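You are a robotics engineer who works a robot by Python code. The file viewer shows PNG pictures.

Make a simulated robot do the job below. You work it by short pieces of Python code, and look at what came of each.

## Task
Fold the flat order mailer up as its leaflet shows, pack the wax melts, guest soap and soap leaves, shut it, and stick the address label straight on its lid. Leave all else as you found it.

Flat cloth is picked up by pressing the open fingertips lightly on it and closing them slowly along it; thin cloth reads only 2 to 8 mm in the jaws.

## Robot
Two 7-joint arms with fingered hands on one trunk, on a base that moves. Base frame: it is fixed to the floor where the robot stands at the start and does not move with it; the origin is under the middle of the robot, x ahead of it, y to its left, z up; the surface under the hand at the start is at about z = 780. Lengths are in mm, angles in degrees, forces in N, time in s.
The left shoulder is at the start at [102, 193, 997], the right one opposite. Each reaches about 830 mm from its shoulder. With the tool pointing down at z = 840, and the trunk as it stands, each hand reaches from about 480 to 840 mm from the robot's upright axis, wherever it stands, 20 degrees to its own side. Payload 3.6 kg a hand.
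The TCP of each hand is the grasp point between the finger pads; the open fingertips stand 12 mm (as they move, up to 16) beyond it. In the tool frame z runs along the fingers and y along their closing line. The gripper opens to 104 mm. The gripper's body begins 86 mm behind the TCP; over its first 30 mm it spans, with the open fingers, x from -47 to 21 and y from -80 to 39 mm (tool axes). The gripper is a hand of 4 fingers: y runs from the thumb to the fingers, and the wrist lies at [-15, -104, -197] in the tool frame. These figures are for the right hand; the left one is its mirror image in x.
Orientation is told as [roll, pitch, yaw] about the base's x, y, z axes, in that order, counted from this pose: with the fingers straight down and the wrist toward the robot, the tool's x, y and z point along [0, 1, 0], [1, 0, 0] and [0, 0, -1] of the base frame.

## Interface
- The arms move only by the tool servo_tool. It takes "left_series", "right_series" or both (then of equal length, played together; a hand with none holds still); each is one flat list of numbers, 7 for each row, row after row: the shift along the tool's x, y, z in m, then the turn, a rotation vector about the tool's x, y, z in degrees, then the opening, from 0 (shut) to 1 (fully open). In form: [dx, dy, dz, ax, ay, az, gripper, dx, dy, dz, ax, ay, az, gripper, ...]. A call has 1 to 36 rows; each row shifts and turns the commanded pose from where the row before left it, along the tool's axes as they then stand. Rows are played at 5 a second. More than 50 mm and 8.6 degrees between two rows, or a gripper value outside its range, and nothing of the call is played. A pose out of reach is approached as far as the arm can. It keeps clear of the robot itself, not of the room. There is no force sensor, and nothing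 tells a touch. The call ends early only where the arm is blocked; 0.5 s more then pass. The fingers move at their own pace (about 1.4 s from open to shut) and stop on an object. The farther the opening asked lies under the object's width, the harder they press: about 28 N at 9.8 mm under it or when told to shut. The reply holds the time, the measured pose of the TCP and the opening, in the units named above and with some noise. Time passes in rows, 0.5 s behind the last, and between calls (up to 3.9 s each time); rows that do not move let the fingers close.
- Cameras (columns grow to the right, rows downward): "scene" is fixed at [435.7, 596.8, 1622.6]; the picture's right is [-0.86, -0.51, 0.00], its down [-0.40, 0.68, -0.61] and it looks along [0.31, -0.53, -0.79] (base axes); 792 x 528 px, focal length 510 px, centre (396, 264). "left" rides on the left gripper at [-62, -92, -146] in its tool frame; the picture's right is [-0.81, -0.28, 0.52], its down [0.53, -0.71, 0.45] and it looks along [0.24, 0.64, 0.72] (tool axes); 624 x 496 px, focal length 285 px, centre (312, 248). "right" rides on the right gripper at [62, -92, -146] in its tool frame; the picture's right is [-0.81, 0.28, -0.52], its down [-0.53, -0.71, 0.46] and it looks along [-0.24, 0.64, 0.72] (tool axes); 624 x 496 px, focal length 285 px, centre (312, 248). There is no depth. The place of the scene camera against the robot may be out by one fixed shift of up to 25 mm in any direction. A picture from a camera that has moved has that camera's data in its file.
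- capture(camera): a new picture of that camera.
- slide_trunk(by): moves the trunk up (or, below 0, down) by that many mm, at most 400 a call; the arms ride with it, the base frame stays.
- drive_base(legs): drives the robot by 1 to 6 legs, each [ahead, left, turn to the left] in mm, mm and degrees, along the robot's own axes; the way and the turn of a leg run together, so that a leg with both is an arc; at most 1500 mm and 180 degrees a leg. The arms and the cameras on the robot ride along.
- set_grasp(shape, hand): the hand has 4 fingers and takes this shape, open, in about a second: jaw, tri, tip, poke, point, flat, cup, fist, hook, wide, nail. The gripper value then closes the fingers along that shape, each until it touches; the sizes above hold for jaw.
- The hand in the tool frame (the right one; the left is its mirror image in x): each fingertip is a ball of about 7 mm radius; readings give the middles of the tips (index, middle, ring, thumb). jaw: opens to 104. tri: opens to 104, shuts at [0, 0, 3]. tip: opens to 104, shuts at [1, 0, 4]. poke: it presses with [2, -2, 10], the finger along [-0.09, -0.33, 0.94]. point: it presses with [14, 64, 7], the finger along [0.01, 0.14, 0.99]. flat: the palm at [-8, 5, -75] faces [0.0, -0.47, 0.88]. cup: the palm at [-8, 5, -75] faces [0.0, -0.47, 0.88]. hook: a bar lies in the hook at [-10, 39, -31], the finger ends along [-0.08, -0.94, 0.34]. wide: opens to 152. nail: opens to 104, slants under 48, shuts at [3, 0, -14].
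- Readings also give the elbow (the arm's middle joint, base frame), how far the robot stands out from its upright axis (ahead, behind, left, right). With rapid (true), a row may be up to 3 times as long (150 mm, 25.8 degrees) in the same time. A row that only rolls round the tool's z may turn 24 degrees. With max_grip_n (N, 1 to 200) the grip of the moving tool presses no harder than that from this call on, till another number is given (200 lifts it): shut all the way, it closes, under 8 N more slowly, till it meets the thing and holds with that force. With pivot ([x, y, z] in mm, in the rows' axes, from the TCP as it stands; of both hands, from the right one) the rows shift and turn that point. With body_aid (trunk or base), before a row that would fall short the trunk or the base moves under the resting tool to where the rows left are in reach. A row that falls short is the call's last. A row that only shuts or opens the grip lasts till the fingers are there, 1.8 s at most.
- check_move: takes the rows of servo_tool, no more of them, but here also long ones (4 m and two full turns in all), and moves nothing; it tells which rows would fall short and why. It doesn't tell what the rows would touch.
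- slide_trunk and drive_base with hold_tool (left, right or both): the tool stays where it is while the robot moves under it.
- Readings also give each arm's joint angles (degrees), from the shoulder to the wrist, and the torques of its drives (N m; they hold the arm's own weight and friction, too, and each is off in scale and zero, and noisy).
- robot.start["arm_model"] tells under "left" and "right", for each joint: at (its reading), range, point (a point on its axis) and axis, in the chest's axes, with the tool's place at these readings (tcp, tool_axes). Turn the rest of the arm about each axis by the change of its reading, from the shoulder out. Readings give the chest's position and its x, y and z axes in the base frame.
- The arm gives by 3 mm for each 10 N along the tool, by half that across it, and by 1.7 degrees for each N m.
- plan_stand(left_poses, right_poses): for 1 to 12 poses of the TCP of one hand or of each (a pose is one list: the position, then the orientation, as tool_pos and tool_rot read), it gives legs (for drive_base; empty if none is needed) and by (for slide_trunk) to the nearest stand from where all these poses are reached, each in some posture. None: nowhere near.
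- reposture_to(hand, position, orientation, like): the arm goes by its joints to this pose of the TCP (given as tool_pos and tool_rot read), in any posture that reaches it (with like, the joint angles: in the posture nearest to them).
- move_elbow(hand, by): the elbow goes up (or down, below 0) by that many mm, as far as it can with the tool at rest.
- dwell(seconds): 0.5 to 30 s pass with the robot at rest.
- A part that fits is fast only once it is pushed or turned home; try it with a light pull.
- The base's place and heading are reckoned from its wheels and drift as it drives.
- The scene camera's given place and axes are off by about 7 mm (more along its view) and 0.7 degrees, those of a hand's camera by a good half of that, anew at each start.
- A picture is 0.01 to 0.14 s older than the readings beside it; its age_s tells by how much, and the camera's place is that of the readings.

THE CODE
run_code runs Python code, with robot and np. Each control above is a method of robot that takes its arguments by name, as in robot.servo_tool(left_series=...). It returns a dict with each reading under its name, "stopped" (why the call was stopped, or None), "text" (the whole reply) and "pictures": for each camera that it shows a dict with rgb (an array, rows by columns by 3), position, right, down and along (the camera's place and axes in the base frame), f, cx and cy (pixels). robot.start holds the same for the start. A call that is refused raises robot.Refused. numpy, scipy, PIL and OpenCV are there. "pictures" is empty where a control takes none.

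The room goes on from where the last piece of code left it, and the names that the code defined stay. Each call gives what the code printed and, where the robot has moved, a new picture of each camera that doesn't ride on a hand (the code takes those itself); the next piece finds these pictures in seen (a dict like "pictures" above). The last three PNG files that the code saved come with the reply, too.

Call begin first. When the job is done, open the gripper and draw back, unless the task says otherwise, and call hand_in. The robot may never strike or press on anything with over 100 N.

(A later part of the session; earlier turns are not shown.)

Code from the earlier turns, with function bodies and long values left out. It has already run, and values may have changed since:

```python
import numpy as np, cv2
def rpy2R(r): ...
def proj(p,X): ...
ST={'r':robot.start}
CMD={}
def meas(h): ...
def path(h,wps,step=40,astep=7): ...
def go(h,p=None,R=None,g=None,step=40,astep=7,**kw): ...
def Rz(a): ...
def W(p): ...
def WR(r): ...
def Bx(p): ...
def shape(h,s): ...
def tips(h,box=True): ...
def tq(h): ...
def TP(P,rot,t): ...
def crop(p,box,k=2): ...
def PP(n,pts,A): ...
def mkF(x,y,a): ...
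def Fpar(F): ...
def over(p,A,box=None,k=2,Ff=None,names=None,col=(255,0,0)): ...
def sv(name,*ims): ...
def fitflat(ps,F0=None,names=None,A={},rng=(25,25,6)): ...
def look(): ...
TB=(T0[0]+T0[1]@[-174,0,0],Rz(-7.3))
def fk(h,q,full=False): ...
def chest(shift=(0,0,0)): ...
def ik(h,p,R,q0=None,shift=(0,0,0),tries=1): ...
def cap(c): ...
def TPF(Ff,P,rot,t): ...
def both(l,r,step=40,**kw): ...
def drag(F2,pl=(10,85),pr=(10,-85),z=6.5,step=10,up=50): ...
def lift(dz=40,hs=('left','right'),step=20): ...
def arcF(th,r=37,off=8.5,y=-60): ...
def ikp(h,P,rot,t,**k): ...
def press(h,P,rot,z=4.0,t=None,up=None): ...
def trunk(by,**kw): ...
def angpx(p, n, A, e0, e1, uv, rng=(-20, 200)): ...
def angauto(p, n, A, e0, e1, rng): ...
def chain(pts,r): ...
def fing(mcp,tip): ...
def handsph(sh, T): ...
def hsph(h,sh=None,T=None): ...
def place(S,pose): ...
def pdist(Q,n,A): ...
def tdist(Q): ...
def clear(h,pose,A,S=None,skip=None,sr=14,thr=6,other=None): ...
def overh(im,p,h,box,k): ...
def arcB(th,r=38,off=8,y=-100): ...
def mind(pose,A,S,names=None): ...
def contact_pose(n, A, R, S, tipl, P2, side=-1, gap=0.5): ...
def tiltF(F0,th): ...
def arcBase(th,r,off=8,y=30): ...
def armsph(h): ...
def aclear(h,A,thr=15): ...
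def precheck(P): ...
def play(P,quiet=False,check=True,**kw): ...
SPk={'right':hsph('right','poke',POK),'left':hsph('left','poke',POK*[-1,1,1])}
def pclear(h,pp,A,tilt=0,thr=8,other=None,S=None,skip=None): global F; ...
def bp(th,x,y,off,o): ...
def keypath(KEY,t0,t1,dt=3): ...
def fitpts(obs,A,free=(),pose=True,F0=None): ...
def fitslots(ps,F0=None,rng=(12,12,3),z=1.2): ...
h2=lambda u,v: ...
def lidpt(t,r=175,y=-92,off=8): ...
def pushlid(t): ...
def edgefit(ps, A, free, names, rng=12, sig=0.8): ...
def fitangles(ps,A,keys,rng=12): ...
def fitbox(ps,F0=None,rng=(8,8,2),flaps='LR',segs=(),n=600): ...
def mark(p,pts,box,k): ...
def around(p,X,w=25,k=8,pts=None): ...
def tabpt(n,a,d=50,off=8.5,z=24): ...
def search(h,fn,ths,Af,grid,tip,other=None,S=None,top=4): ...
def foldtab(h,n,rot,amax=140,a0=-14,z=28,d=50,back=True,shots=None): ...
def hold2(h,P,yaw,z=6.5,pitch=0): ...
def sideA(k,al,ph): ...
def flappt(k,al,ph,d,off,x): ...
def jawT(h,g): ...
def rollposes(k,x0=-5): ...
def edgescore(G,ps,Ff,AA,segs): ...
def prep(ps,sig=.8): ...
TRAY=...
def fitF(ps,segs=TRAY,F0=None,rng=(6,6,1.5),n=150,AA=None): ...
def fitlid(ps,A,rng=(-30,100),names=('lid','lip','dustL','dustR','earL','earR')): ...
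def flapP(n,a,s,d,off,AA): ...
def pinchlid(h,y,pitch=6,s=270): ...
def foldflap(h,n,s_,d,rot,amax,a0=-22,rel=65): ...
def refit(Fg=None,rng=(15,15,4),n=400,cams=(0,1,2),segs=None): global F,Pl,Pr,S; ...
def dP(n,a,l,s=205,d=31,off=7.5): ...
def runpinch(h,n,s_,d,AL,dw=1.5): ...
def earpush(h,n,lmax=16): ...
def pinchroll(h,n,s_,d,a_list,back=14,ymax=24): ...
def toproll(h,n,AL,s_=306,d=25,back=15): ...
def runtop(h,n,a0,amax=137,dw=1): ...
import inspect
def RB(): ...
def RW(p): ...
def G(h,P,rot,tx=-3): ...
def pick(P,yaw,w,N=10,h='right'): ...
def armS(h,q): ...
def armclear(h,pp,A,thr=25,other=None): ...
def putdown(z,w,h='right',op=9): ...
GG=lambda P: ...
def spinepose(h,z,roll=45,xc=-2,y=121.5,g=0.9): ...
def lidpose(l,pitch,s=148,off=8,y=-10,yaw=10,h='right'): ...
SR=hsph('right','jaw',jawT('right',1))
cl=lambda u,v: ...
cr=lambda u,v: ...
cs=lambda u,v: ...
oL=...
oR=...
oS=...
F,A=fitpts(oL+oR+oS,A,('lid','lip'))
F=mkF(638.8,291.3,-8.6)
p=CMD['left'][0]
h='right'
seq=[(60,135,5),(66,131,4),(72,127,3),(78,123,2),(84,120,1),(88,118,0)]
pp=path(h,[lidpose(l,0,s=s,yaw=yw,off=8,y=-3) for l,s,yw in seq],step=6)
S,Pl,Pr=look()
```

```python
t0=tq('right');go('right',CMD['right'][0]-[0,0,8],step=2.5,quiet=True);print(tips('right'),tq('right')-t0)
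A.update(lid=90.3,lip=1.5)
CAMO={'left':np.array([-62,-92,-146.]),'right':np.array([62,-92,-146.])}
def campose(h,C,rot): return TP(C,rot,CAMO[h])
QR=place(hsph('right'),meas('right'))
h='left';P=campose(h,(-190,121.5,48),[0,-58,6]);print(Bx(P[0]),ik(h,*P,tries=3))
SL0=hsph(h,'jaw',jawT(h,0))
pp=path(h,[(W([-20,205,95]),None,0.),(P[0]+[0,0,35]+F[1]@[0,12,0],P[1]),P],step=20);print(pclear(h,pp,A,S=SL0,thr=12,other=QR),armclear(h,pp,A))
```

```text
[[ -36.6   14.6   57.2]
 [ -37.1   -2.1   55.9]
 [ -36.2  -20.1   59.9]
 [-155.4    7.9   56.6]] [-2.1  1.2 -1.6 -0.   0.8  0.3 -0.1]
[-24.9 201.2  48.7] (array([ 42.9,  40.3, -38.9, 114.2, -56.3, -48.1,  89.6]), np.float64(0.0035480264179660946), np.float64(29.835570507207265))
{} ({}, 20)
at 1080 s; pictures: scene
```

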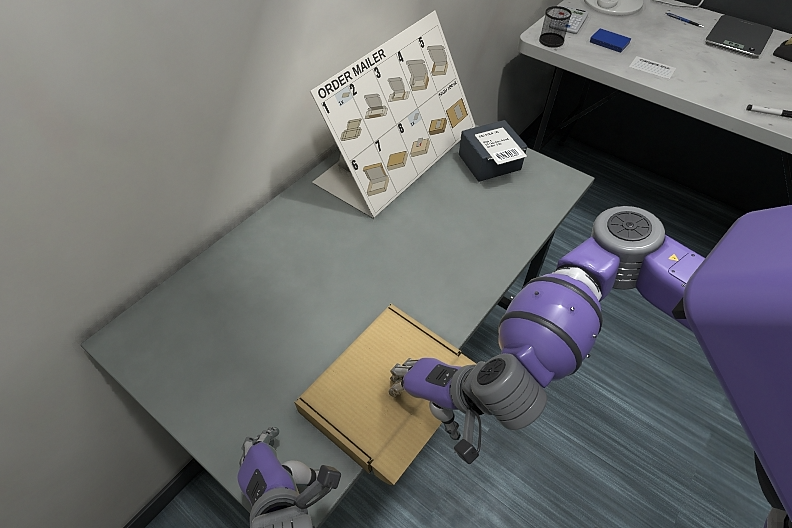

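```python
play({h:pp});robot.dwell(seconds=.5);Pl=cap('left');print(Bx(Pl['position']))
u,v=proj(Pl,W([-84,121,25])).astype(int);print(u,v)
bx=(u-70,v-95,u+70,v+95)
sv('a.png',over(Pl,A,None,1.2),crop(Pl,bx,4),over(Pl,A,bx,4))
```

```text
left pos [644.9 496.6 830.2] rot [ -0.1 -58.3  -2.6] w 5.3 err [0.6 2.6 1.5] aerr [-0.1 -0.3 -0.1] q [ 54.3  48.4 -55.  114.5 -54.8 -58.1  98.5]
[-202.8  118.7   50.6]
463 294
at 1084 s; pictures: scene, a.png
```

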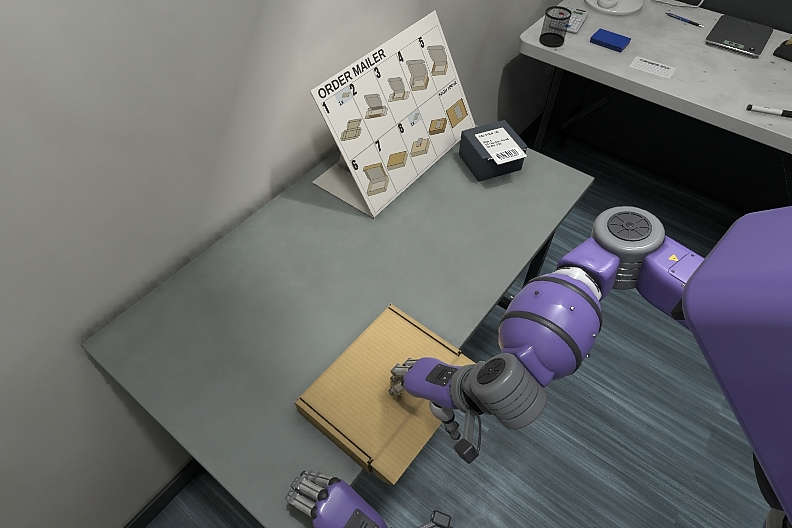

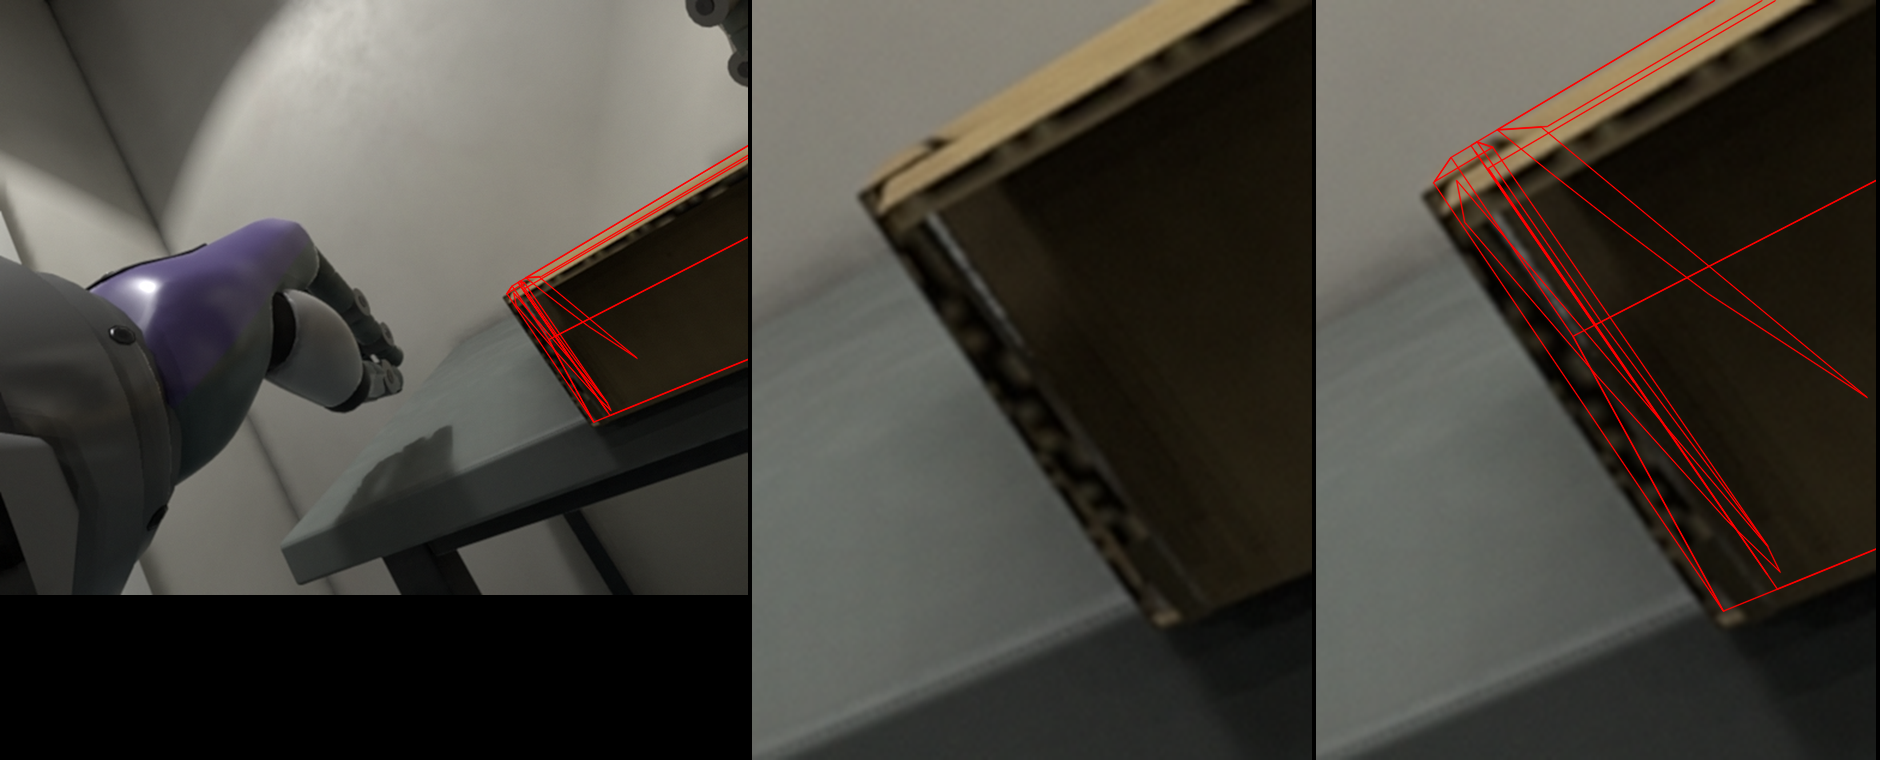

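```python
def capavg(h,n=4):
    ps=[cap(h) for _ in range(n)];p=dict(ps[-1]);p['rgb']=np.mean([q['rgb'].astype(np.float32) for q in ps],0)
    for k in ('position','right','down','along'): p[k]=np.mean([q[k] for q in ps],0)
    return p
def front(p,sg,x=-81,w=14,s=12,gam=.5,z0=-4,z1=54,yc=121):
    ys=sg*yc+w-(np.arange(int(2*w*s))+.5)/s;zs=z1-(np.arange(int((z1-z0)*s))+.5)/s
    X=np.stack([np.full((len(zs),len(ys)),x),np.repeat(ys[None],len(zs),0),np.repeat(zs[:,None],len(ys),1)],-1)@F[1].T+F[0]
    uv=proj(p,X).astype(np.float32);im=cv2.remap(np.ascontiguousarray(p['rgb']).astype(np.float32),uv[...,0]-.5,uv[...,1]-.5,cv2.INTER_CUBIC)
    im=np.clip(im,0,255);hi=np.percentile(im,90);im=(np.clip(im/hi,0,1)**gam*255).astype(np.uint8)
    for y in range(int(sg*yc-w),int(sg*yc+w)+1):
        c=int((sg*yc+w-y)*s);cv2.line(im,(c,0),(c,14 if y%5==0 else 6),(255,0,0),1);cv2.line(im,(c,im.shape[0]-(14 if y%5==0 else 6)),(c,im.shape[0]),(255,0,0),1)
        if y%5==0: cv2.putText(im,str(y),(c-14,28),0,.45,(255,0,0),1)
    for z in range(0,int(z1),10): r=int((z1-z)*s);cv2.line(im,(0,r),(10,r),(255,0,0),1);cv2.putText(im,str(z),(12,r+4),0,.45,(255,0,0),1)
    return im
VV=[]
for C in [(-170,123,46),(-170,131,46),(-170,112,46)]:
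    P=campose('left',C,[0,-56,8]);c=clear('left',P,A,S=SL0,thr=6);print(c)
    if c: continue
    go('left',*P,step=10,quiet=True);robot.dwell(seconds=.5);v=capavg('left');VV.append(v);print(Bx(v['position']))
sv('a.png',*[front(v,1) for v in VV])
```

```text
{}
[-183.   120.8   50.3]
{}
[-182.6  130.4   49.8]
{}
[-182.1  109.8   49.3]
at 1088 s; pictures: scene, a.png
```

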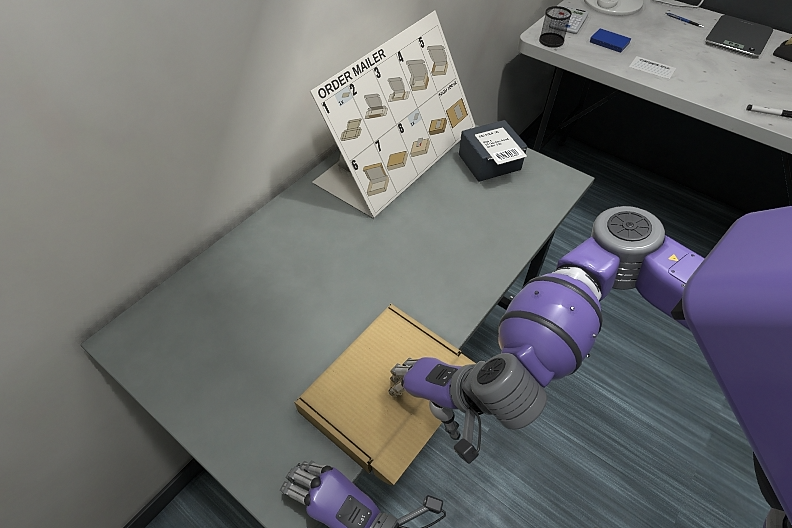

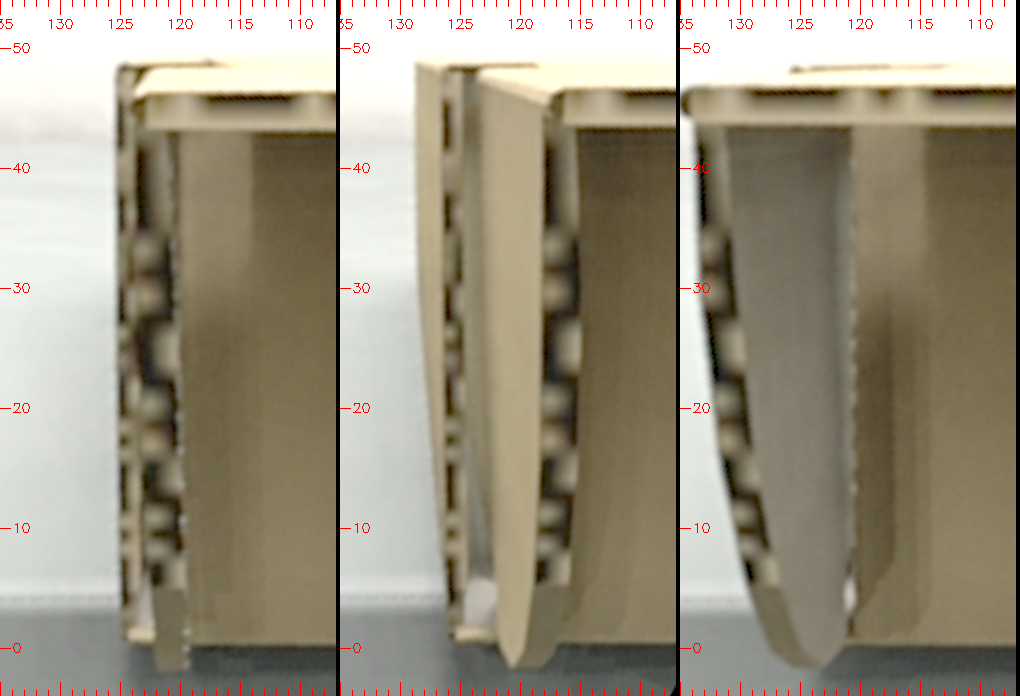

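```python
QR=place(hsph('right'),meas('right'));h='left'
SLg=hsph(h,'jaw',jawT(h,.75))
Rh=WR([0,0,-70]);Ph=lambda z:(W([28,22,z]),Rh,.75)
pp=path(h,[(CMD[h][0]+[0,0,50]+F[1]@[0,15,0],),(W([0,190,130]),WR([0,0,-50]),.75),(W([32,60,110]),Rh),Ph(72)],step=25)
print(pclear(h,pp,A,S=SLg,thr=20,other=QR),armclear(h,pp,A,other=np.vstack([QR,armsph('right')])))
print(precheck({h:pp})[:300])
```

```text
{'table': (8, 0), 'back': (17, 23), 'lid': (12, 23)} ({}, 23)
every row is in reach
left fingertips at the last pose, as now bent (base frame): [[663.0, 305.0, 850.0], [680.0, 309.0, 851.0], [697.0, 311.0, 854.0], [671.0, 309.0, 854.0]]
at 1088 s; pictures: scene
```

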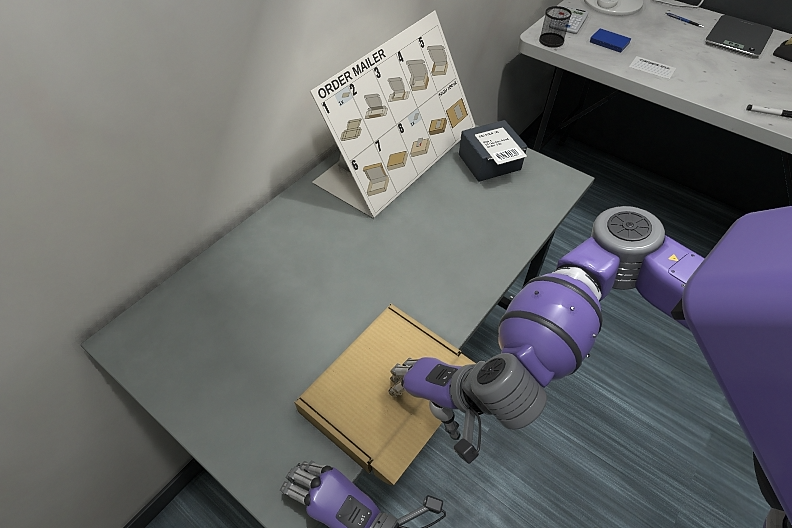

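```python
Ph=lambda z:(W([16,24,z]),Rh,.75)
pp=path(h,[(CMD[h][0]+[0,0,50]+F[1]@[0,15,0],),(W([0,190,130]),WR([0,0,-50]),.75),(W([25,60,110]),Rh),Ph(70)],step=25)
print(pclear(h,pp,A,S=SLg,thr=20,other=QR));play({h:pp});t0=tq(h)
go(h,*Ph(55),step=3,quiet=True);print(tips(h),tq(h)-t0)
QL=place(hsph('left'),meas('left'));h='right';SR0=hsph(h,'jaw',jawT(h,0))
P=campose(h,(-185,-121.5,47),[0,-56,-8]);print(Bx(P[0]),ik(h,*P,tries=3))
p=CMD[h][0]
pp=path(h,[(p+[0,0,12],None,None,4),(W([-110,-40,95]),),(W([-40,-205,110]),None,0.),(P[0]+[0,0,35]+F[1]@[0,-12,0],P[1]),P],step=22);print(pclear(h,pp,A,S=SR,thr=8,other=QL),pclear(h,pp[-6:],A,S=SR0,thr=8),armclear(h,pp,A))
```

```text
{'table': (8, 0), 'lid': (10, 23)}
left pos [656.6 311.6 850.7] rot [  0.4   0.  -78.6] w 78.4 err [-1.6 -1.   0.7] aerr [ 0.1 -0.4  0. ] q [112.4  24.1 -79.3  69.5  97.5 -60.  -33. ]
[[ 25.6 -21.9  56.6]
 [ 41.9 -15.5  56.7]
 [ 56.8 -11.3  59.7]
 [ -0.3  67.6  56.4]] [-1.8 -0.8 -2.8  0.2 -0.2 -0.5  0. ]
[ -22.8 -206.9   41.6] (array([ 71.8,  54.8, -78.9, 116.6, -47.4, -75.9, 105.8]), np.float64(0.005860246099099163), np.float64(27.44953188325755))
{'lid': (0, 0), 'table': (-8, 25)} {} ({}, 14)
at 1095 s; pictures: scene
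```

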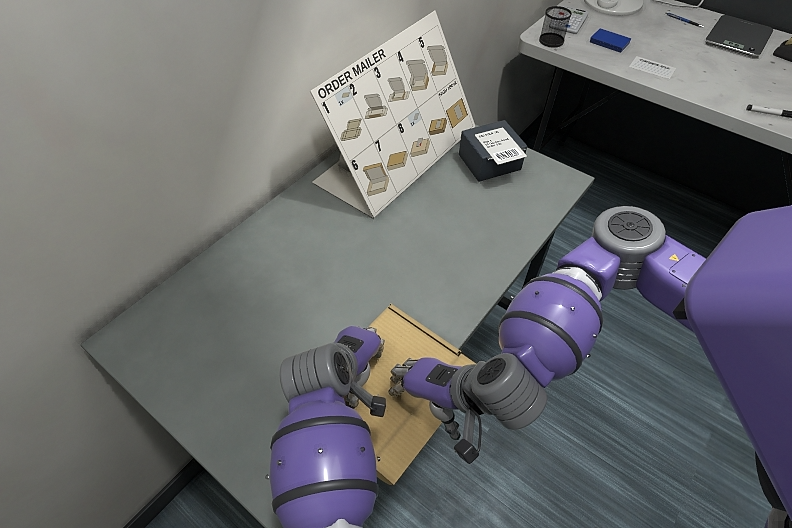

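```python
play({h:pp});robot.dwell(seconds=.5);Pr=cap(h);print(Bx(Pr['position']));Pl=cap('left')
sv('b.png',over(Pr,A,None,1.3),over(Pl,A,None,1.3))
VR=[]
for C in [(-175,-121.5,46),(-175,-131,46),(-175,-112,46)]:
    P=campose(h,C,[0,-56,-8]);c=clear(h,P,A,S=SR0,thr=6);print(c)
    if c: continue
    go(h,*P,step=10,quiet=True);robot.dwell(seconds=.5);v=capavg(h);VR.append(v);print(Bx(v['position']))
sv('a.png',*[front(v,-1) for v in VR])
```

```text
right pos [586.4  90.8 820.8] rot [  0.1 -56.2 -16.4] w 0.1 err [ 1.1  0.7 -0.8] aerr [-0.  -0.2  0.3] q [ 88.8  54.7 -99.9 116.4 -43.4 -83.6 113.5]
[-182.3 -128.8   45.4]
{}
[-173.3 -128.3   45.4]
{}
[-173.2 -137.6   46.5]
{}
[-171.5 -117.7   44.5]
at 1105 s; pictures: scene, b.png, a.png
```

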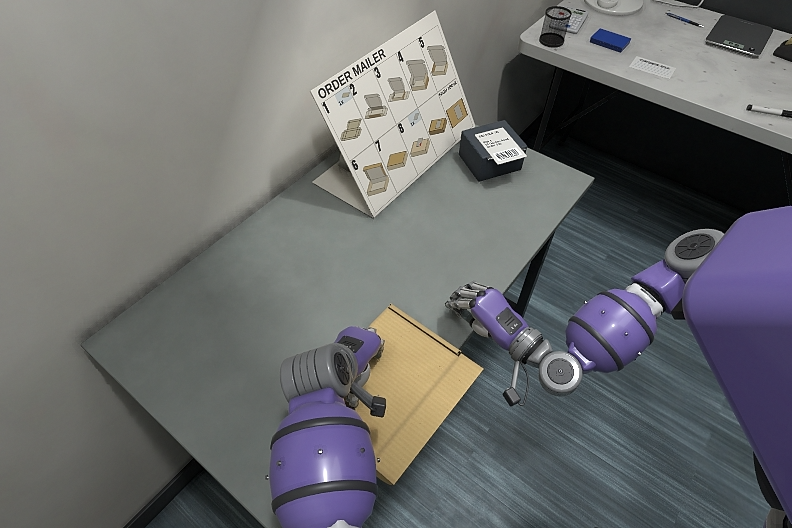

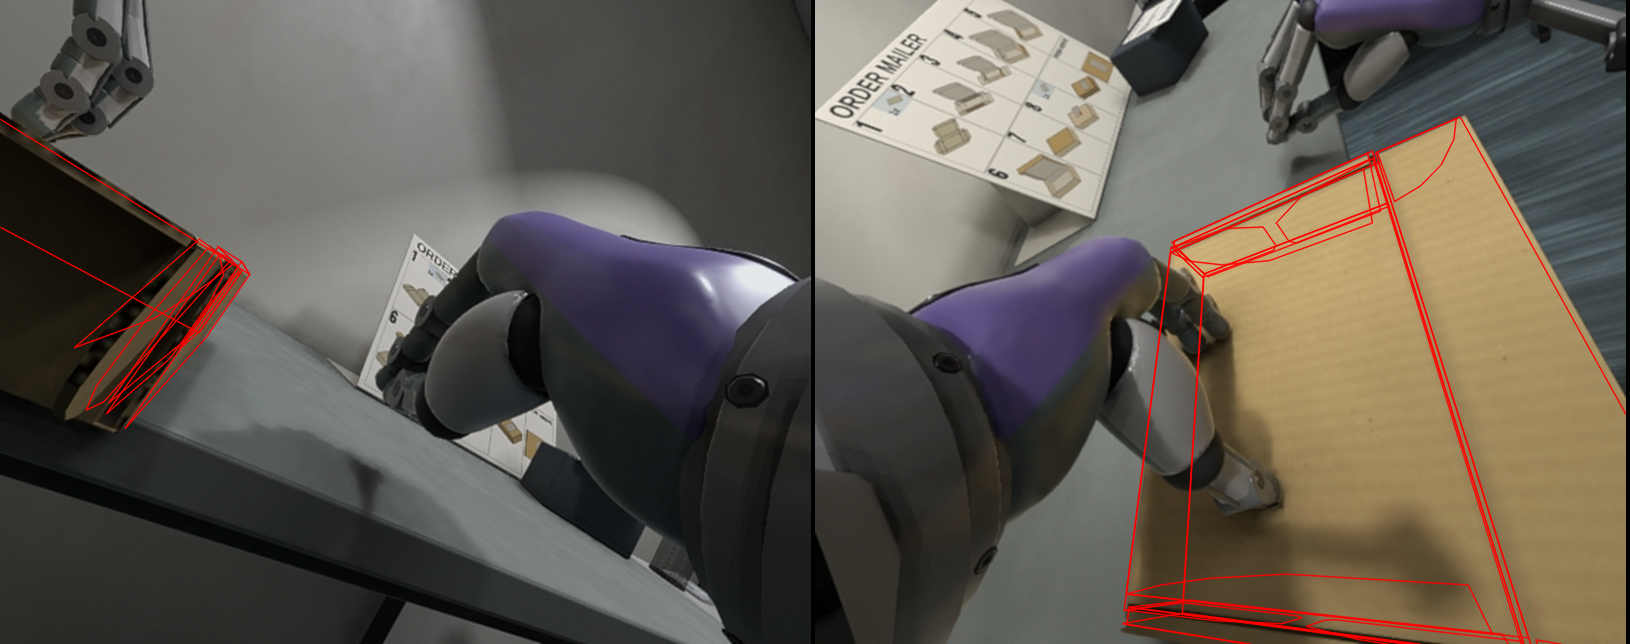

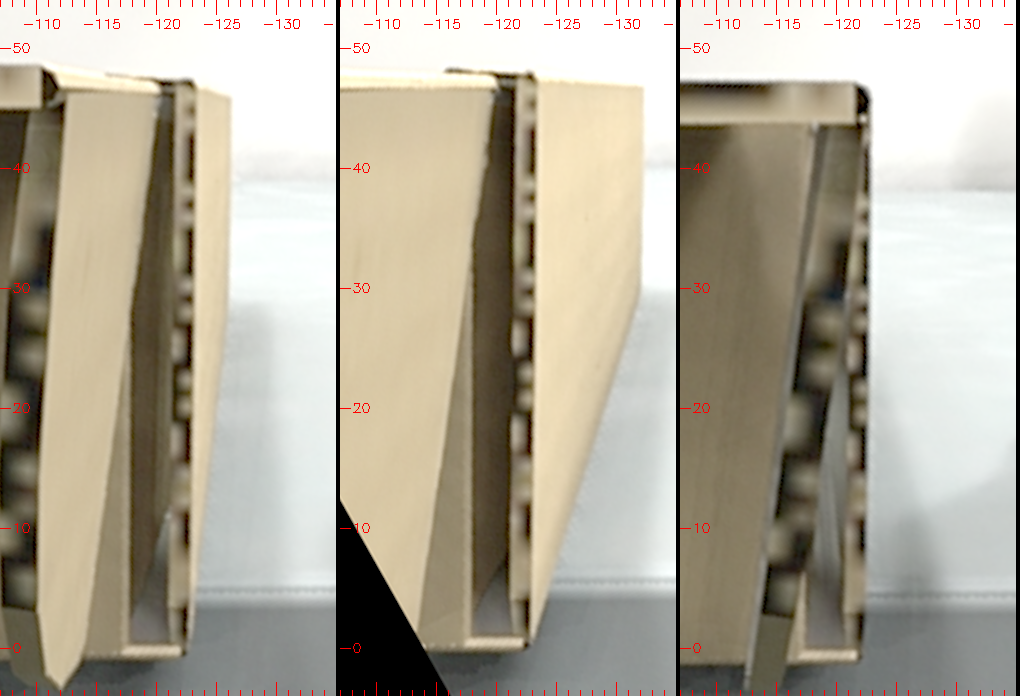

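```python
A.update(earR=96.5,earL=91.2,lip=2.)
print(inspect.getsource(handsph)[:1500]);print(SPk if np.size(SPk)<30 else type(SPk))
print(robot.start['arm_model']['right']['range'])
```

```text
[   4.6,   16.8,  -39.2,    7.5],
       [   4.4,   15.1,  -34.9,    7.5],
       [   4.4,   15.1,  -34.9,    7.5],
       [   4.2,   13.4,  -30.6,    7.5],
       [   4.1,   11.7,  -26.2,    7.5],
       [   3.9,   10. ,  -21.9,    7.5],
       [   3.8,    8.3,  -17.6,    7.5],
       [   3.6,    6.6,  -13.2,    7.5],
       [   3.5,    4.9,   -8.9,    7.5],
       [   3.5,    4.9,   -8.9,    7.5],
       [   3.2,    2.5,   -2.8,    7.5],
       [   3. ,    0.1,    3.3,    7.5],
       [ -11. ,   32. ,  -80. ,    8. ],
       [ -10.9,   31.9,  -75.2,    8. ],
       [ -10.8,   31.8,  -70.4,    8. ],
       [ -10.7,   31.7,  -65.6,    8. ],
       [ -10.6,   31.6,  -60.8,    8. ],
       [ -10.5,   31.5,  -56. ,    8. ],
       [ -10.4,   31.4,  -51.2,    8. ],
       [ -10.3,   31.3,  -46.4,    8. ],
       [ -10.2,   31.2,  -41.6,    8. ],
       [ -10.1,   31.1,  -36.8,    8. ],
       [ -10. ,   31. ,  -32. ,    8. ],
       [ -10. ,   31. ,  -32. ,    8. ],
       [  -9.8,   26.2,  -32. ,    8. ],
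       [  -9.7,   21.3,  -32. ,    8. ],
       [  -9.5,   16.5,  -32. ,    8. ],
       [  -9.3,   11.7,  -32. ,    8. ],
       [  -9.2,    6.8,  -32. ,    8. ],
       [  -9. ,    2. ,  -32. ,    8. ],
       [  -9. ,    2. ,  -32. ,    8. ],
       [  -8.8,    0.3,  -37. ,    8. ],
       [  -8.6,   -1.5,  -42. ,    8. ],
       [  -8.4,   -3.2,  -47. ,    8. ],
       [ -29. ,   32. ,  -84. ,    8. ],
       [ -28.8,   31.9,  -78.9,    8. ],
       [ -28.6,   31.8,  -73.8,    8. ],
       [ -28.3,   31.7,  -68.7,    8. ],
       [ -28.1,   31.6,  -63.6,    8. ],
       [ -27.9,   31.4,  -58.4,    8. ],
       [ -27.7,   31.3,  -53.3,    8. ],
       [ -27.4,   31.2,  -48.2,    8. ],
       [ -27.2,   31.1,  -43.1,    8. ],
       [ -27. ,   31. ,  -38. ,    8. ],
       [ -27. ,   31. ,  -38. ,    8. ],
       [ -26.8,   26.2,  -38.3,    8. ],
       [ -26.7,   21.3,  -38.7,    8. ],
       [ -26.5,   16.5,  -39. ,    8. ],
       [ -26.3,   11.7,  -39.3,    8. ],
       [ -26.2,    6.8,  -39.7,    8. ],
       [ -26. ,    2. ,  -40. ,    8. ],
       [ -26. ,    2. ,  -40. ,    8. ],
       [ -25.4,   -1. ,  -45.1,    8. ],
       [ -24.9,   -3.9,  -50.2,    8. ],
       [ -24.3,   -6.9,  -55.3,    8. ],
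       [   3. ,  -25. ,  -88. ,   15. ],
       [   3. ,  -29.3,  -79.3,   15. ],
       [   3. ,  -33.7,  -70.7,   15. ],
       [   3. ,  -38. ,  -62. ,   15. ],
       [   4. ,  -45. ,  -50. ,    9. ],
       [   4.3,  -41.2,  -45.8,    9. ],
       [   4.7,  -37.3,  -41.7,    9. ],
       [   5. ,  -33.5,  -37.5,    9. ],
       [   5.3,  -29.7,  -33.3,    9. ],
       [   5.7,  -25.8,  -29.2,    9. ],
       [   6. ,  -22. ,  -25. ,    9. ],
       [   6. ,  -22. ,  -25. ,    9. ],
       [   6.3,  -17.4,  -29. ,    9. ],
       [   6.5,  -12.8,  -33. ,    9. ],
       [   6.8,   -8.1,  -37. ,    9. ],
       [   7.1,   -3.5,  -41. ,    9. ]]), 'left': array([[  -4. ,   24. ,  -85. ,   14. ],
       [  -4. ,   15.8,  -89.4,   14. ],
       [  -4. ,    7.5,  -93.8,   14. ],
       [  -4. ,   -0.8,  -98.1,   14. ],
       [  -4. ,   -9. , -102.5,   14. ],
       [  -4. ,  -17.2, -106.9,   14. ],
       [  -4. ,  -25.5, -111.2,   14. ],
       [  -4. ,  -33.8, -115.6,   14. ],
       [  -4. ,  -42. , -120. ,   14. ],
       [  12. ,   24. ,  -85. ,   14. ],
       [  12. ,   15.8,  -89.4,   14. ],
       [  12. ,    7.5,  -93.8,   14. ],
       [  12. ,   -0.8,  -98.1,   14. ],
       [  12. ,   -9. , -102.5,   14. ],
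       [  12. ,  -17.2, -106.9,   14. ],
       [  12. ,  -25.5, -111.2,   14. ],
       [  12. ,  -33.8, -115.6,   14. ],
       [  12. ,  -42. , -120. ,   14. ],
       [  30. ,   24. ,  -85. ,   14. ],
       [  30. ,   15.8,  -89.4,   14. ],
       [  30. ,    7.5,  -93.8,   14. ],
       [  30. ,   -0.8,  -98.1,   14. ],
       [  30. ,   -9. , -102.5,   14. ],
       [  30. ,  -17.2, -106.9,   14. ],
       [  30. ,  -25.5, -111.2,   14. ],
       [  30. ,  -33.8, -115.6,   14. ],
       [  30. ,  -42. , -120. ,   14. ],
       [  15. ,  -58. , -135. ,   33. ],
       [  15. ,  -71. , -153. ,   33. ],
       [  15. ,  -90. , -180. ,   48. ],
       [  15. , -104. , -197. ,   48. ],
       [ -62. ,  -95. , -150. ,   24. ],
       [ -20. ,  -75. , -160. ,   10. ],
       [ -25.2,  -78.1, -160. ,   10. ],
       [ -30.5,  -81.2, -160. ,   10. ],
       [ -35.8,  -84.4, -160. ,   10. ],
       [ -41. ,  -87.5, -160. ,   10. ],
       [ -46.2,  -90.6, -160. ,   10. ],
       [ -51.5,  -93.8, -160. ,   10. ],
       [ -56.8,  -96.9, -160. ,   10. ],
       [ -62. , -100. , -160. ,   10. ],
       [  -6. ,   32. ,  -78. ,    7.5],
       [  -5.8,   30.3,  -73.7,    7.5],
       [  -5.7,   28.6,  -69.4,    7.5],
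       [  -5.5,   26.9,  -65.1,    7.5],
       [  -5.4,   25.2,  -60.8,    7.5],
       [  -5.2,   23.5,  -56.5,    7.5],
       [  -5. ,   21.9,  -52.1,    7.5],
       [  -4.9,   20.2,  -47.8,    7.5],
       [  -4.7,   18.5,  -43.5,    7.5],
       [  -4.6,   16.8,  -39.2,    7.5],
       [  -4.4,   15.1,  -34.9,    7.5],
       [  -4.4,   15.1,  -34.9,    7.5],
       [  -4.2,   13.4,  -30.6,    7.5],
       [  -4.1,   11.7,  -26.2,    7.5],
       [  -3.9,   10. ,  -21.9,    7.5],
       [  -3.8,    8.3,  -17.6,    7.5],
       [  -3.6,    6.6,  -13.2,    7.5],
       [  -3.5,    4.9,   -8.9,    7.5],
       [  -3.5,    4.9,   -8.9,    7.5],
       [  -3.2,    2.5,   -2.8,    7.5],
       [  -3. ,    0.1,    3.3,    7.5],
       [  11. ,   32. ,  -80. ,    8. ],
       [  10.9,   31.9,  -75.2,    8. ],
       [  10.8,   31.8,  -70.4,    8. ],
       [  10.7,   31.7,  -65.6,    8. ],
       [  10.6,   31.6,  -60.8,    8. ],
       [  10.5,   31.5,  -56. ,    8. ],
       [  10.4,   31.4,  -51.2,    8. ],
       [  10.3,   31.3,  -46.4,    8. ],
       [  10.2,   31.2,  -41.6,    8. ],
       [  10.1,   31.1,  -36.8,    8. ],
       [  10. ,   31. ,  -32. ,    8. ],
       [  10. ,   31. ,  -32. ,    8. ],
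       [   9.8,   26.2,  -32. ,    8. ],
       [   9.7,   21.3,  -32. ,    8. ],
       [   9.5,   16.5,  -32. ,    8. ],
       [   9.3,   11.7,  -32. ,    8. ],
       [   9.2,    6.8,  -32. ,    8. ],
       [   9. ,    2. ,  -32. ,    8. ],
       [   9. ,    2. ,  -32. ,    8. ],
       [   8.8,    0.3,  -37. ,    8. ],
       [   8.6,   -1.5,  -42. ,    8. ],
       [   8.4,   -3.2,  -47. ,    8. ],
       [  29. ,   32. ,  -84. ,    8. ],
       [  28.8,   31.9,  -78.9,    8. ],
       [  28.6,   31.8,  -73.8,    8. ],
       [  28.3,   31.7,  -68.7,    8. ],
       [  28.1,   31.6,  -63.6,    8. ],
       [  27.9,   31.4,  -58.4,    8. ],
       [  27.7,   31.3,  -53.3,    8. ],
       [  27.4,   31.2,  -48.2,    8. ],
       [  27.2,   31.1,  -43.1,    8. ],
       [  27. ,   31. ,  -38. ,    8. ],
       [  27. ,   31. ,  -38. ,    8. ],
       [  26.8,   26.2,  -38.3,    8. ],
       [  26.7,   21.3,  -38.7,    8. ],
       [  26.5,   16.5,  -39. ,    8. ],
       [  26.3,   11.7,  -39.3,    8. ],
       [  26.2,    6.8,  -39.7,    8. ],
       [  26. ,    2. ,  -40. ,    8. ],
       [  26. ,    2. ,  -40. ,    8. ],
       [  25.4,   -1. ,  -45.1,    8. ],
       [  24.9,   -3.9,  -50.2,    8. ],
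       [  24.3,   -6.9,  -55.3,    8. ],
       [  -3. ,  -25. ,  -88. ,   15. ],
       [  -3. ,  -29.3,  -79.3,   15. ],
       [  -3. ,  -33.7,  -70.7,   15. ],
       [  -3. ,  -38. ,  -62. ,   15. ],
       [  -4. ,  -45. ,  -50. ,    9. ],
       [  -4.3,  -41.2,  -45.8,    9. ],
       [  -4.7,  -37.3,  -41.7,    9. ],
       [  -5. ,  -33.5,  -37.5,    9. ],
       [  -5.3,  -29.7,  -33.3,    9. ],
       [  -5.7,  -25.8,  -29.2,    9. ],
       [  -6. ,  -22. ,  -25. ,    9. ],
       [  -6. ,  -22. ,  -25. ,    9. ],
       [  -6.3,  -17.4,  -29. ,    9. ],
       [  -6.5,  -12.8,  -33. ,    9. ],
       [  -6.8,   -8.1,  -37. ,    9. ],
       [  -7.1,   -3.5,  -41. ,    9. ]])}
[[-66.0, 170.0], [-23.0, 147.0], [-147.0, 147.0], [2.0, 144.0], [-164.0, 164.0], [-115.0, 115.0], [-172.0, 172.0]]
at 1105 s; pictures: none, as the robot has not moved
```

```python
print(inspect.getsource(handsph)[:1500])
h='right';go(h,CMD[h][0]+F[1]@[-90,0,25],step=25,quiet=True);shape(h,'point');ST['r']=robot.dwell(seconds=.8);print(ST['r']['right_fingertips'])
SPt=hsph(h);tp=np.array(ST['r']['right_fingertips'][0]);QL=place(hsph('left'),meas('left'))
def fp(P,pitch,yaw,roll=0): return TP(P,Rz(yaw)@rpy2R([0,pitch,0])@Rz(roll),tp)
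for pitch,yaw,roll in [(-52,-10,0),(-55,-20,0),(-55,-15,20),(-55,-15,-20),(-60,-15,0)]:
    P=fp((-99,-108,17),pitch,yaw,roll);print(pitch,yaw,roll,clear(h,P,A,S=SPt,thr=12,other=QL),clear(h,P,A,S=SPt,thr=12,skip=tp,sr=12),'%d/%d'%ik(h,*P,tries=2)[1:])
```

```text
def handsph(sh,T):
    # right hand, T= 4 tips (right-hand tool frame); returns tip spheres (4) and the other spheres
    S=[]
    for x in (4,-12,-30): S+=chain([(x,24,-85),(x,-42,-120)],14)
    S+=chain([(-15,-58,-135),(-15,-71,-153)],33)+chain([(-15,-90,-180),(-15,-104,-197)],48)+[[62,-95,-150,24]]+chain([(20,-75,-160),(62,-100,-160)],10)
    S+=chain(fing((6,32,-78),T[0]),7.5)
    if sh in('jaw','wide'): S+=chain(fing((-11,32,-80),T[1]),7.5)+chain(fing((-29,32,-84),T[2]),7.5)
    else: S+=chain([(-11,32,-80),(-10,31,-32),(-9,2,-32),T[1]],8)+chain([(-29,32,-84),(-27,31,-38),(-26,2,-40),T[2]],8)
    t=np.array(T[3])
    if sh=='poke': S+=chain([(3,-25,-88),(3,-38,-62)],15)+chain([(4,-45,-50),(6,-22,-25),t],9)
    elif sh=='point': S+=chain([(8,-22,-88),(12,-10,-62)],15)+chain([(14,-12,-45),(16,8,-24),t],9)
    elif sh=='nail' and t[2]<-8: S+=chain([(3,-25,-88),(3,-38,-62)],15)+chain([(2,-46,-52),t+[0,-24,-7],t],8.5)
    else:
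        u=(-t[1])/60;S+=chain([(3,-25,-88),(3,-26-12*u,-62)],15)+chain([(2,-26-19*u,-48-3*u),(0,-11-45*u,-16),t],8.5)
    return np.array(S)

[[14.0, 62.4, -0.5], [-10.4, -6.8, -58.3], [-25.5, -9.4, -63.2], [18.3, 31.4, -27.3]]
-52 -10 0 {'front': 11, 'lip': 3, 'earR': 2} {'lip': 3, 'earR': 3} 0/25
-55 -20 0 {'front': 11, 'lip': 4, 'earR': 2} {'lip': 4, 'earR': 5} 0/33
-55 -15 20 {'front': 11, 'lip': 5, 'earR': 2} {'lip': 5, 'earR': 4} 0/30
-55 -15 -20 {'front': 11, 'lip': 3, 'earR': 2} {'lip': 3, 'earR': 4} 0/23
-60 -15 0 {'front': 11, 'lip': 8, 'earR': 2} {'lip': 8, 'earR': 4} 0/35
at 1108 s; pictures: scene
```

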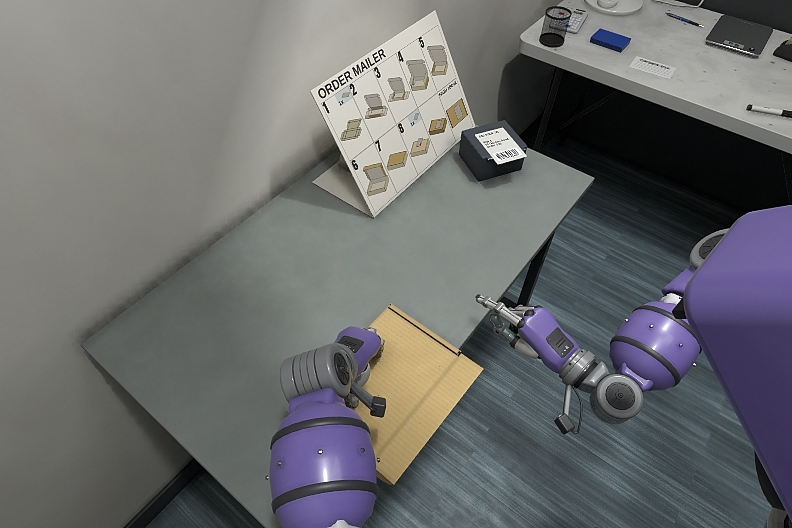

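```python
FP=lambda P:fp(P,-62,-18)
pp=path(h,[FP((-145,-165,45)),FP((-143,-98,22)),(*FP((-99,-103,17)),None,10)],step=20)
print(pclear(h,pp,A,S=SPt,thr=8,other=QL),armclear(h,pp,A));print(precheck({h:pp})[:200])
play({h:pp});robot.dwell(seconds=.5);Pr=capavg(h);print(tips(h)[0])
u,v=proj(Pr,W([-99,-112,22])).astype(int);bx=(u-60,v-60,u+60,v+60)
def bright(p,g=.6):
    q=dict(p);q['rgb']=(np.clip(np.asarray(p['rgb'],float)/200,0,1)**g*255).astype(np.uint8);return q
sv('a.png',over(bright(Pr),A,None,1.3),mark(bright(Pr),[(tips(h,False)[0],7)],bx,6))
```

```text
{'earR': (7, 14)} ({}, 12)
every row is in reach
right fingertips at the last pose, as now bent (base frame): [[526.0, 205.0, 797.0], [441.0, 221.0, 764.0], [429.0, 210.0, 763.0], [494.0, 226.0, 783.0]]
right pos [494.4 203.7 742.1] rot [  0.1 -61.7 -26.7] w 96.1 err [ 1.  -1.   0.4] aerr [ 0.2  0.2 -0. ] q [ 46.9  28.1 -74.3 104.6 -77.5 -93.7  98. ]
[ -97.6 -103.9   17.3]
at 1112 s; pictures: scene, a.png
```

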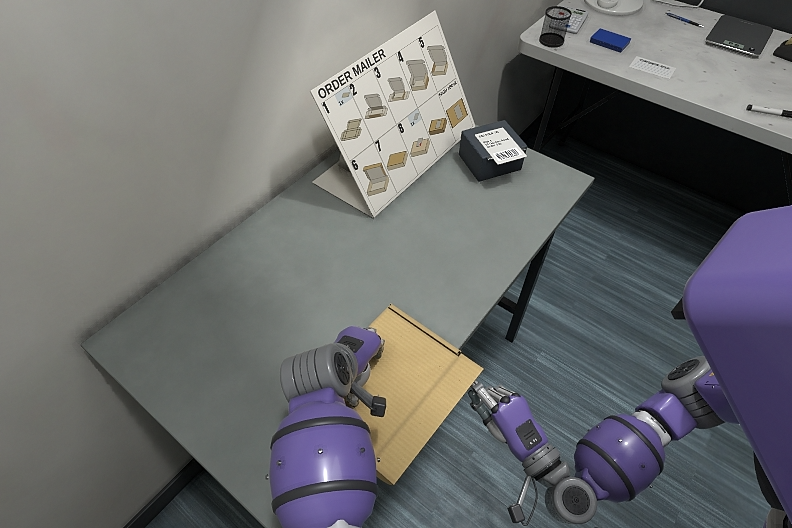

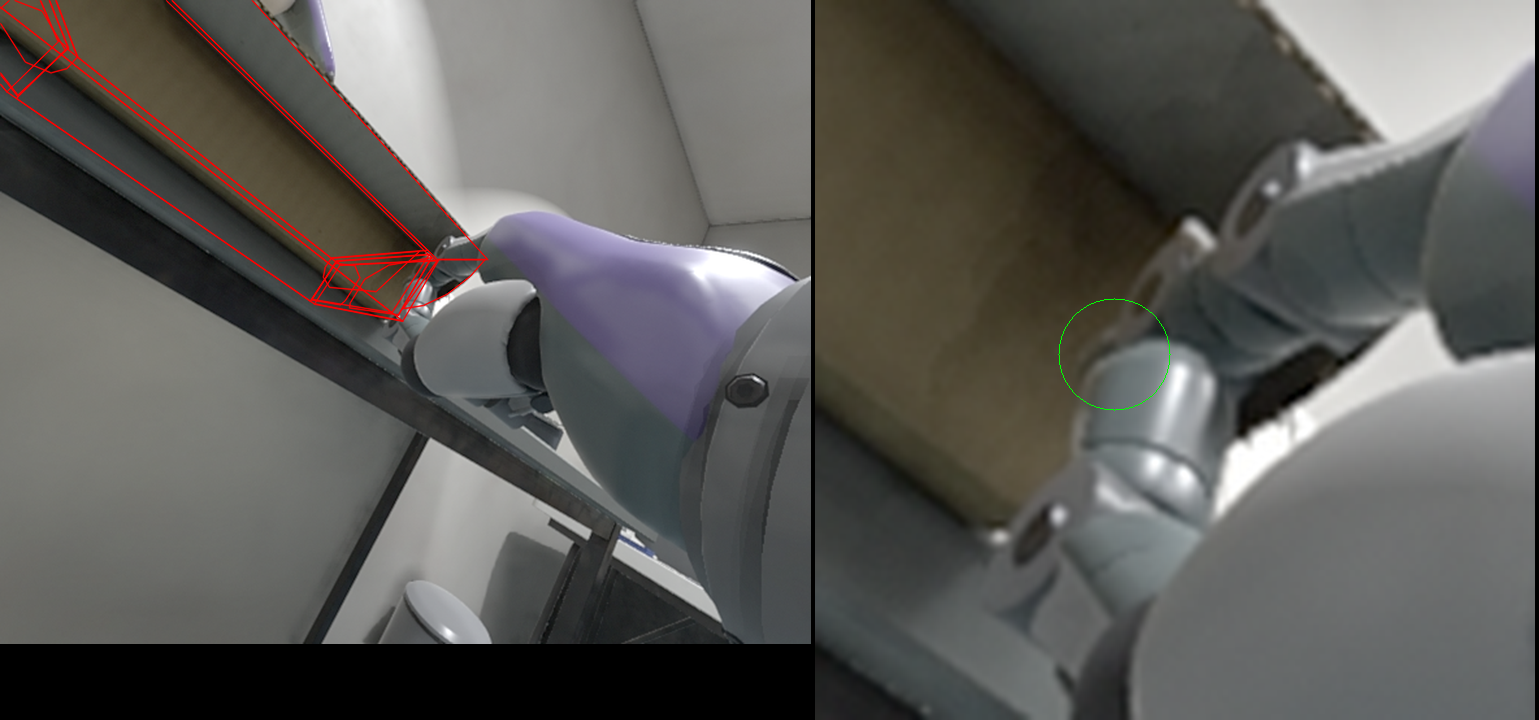

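```python
def earopenR(y,dw=.5):
    go(h,*FP((-99,y+3,17)),step=3,quiet=True);e=tips(h)[0][1]-(y+3)
    go(h,*FP((-99,y-e*.7,17)),step=1.5,quiet=True);ST['r']=robot.dwell(seconds=dw);print('tip',tips(h)[0])
    VP=campose(h,(-175,-122,46),[0,-56,-8])
    pp=path(h,[(*FP((-99,-103,17)),None,6),FP((-143,-98,22)),FP((-145,-165,45)),(VP[0]+F[1]@[-60,0,5],VP[1]),VP],step=22)
    c=pclear(h,pp[4:],A,S=SPt,thr=5,other=QL);print(c);play({h:pp},quiet=True);robot.dwell(seconds=.5)
    v=capavg(h);print(Bx(v['position']));return v
def earinR():
    VP=campose(h,(-175,-122,46),[0,-56,-8])
    play({h:path(h,[(VP[0]+F[1]@[-60,0,5],VP[1]),FP((-145,-165,45)),FP((-143,-98,22)),(*FP((-99,-103,17)),None,10)],step=22)},quiet=True)
v1=earopenR(-115.5)
sv('a.png',front(VR[0],-1),front(v1,-1))
```

```text
tip [ -98.5 -115.8   17.3]
{}
[-173.3 -129.6   47.2]
at 1120 s; pictures: scene, a.png
```

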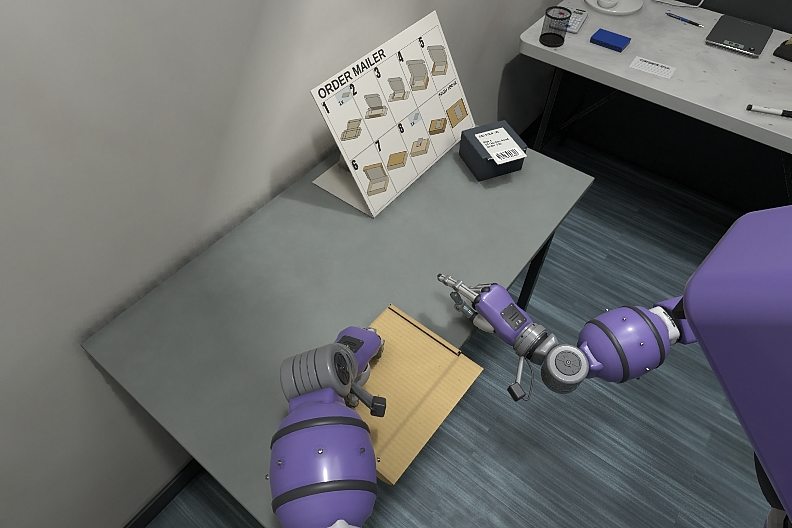

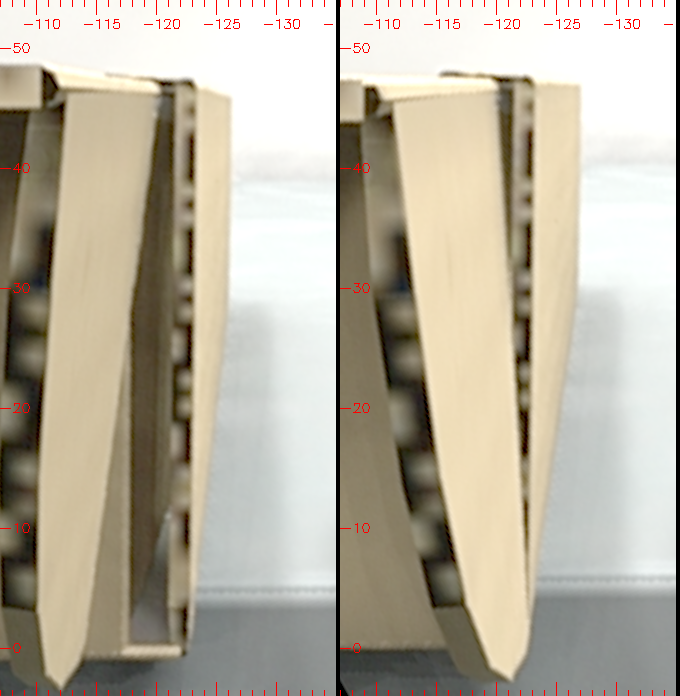

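```python
robot.dwell(seconds=6);v2=capavg(h);sv('a.png',front(v1,-1),front(v2,-1))
A['earR']=85.3
def eO(a,off=7.75,n='earR',yaw=55,pitch=-58,s=307,d=31): return fp(flapP(n,a,s,d,off,A),pitch,yaw)
for a in (70,85,105,125,133):
    P=eO(a);print(a,flapP('earR',a,307,31,7.75,A),clear(h,P,{**A,'earR':max(a,85)},S=SPt,thr=12,other=QL),clear(h,P,{**A,'earR':max(a,85)},S=SPt,thr=12,skip=tp,sr=12),'%d/%d'%ik(h,*P,tries=2)[1:])
```

```text
70 [ -98.4 -139.4   20.3] {'earR': 7} {} 19/0
85 [ -98.3 -131.9   16.5] {'sideR': 12, 'earR': -1} {'earR': 10} 0/55
105 [ -98.2 -121.    14.8] {'front': 10, 'ftR': 10, 'sideR': 10, 'earR': -1} {'earR': 7} 0/54
125 [ -98.3 -110.1   16.9] {'front': 10, 'lip': 12, 'earR': -1} {'lip': 12, 'earR': 3} 0/53
133 [ -98.4 -106.    18.8] {'front': 10, 'lip': 9, 'earR': -1} {'lip': 9, 'earR': 2} 9/0
at 1126 s; pictures: scene, a.png
```

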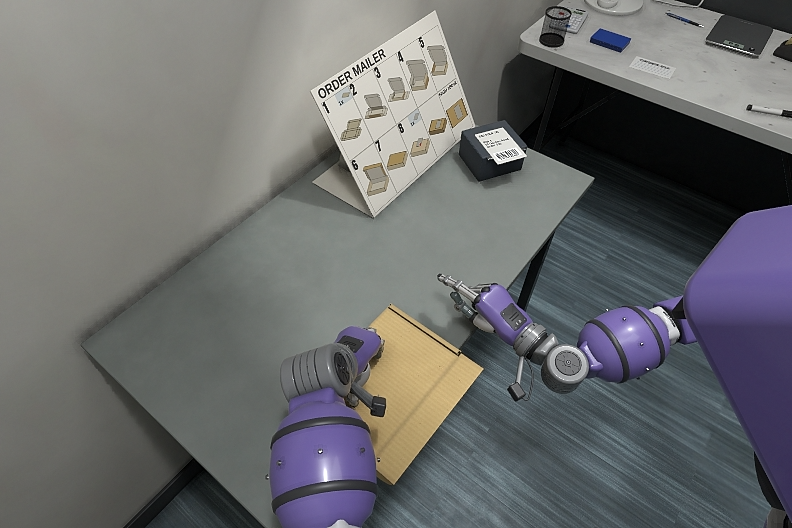

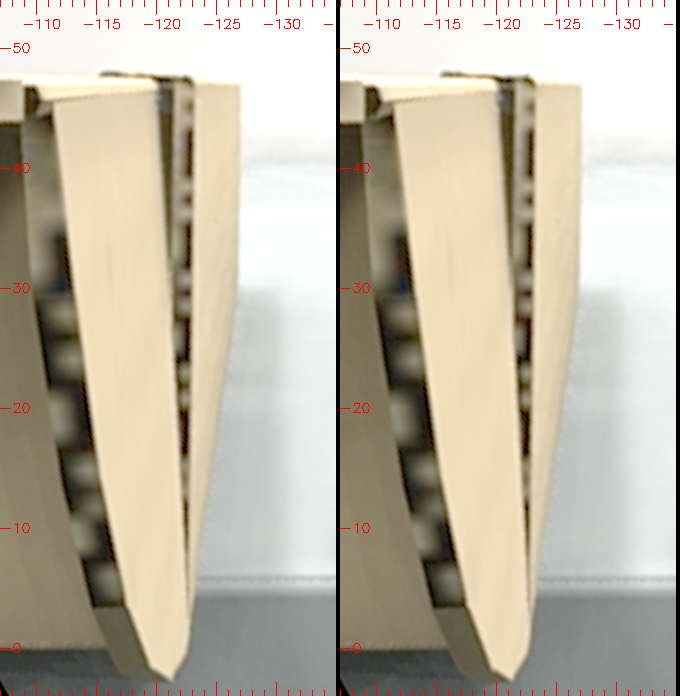

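```python
VP=campose(h,(-175,-122,46),[0,-56,-8])
def earcloseR(a,dw=.5,pic=False,yaw=45):
    E=lambda a,off=7.75:eO(a,off,yaw=yaw)
    inn=[(VP[0]+F[1]@[-50,0,0],VP[1]),fp((-100,-185,45),-58,20),fp((-100,-152,20),-58,yaw),(*E(85,12),None,8)]
    pp=path(h,inn,step=22);print(pclear(h,pp,A,S=SPt,thr=4,other=QL));play({h:pp},quiet=True)
    e=F[1].T@(meas(h)[0]-CMD[h][0]);d=-F[1]@e*.7
    arc=[(E(x)[0]+d,E(x)[1]) for x in np.linspace(85,a,6)]
    play({h:path(h,arc,step=3)},quiet=True);ST['r']=robot.dwell(seconds=dw);t=tips(h)[0];print('tip',t,'aim',flapP('earR',a,307,31,7.75,A))
    w=cap(h)
    play({h:path(h,[(*x,None,6) for x in arc[-2::-1]]+inn[::-1]+[VP],step=22)},quiet=True);robot.dwell(seconds=.5)
    return capavg(h),w
v3,w=earcloseR(105)
sv('a.png',front(v2,-1),front(v3,-1),over(bright(w),{**A,'earR':105},(200,120,420,340),3,names=['earR','lip','sideR']))
```

```text
{'earR': (4, 14)}
tip [ -97.7 -121.1   13.7] aim [ -98.2 -121.    14.8]
at 1136 s; pictures: scene, a.png
```

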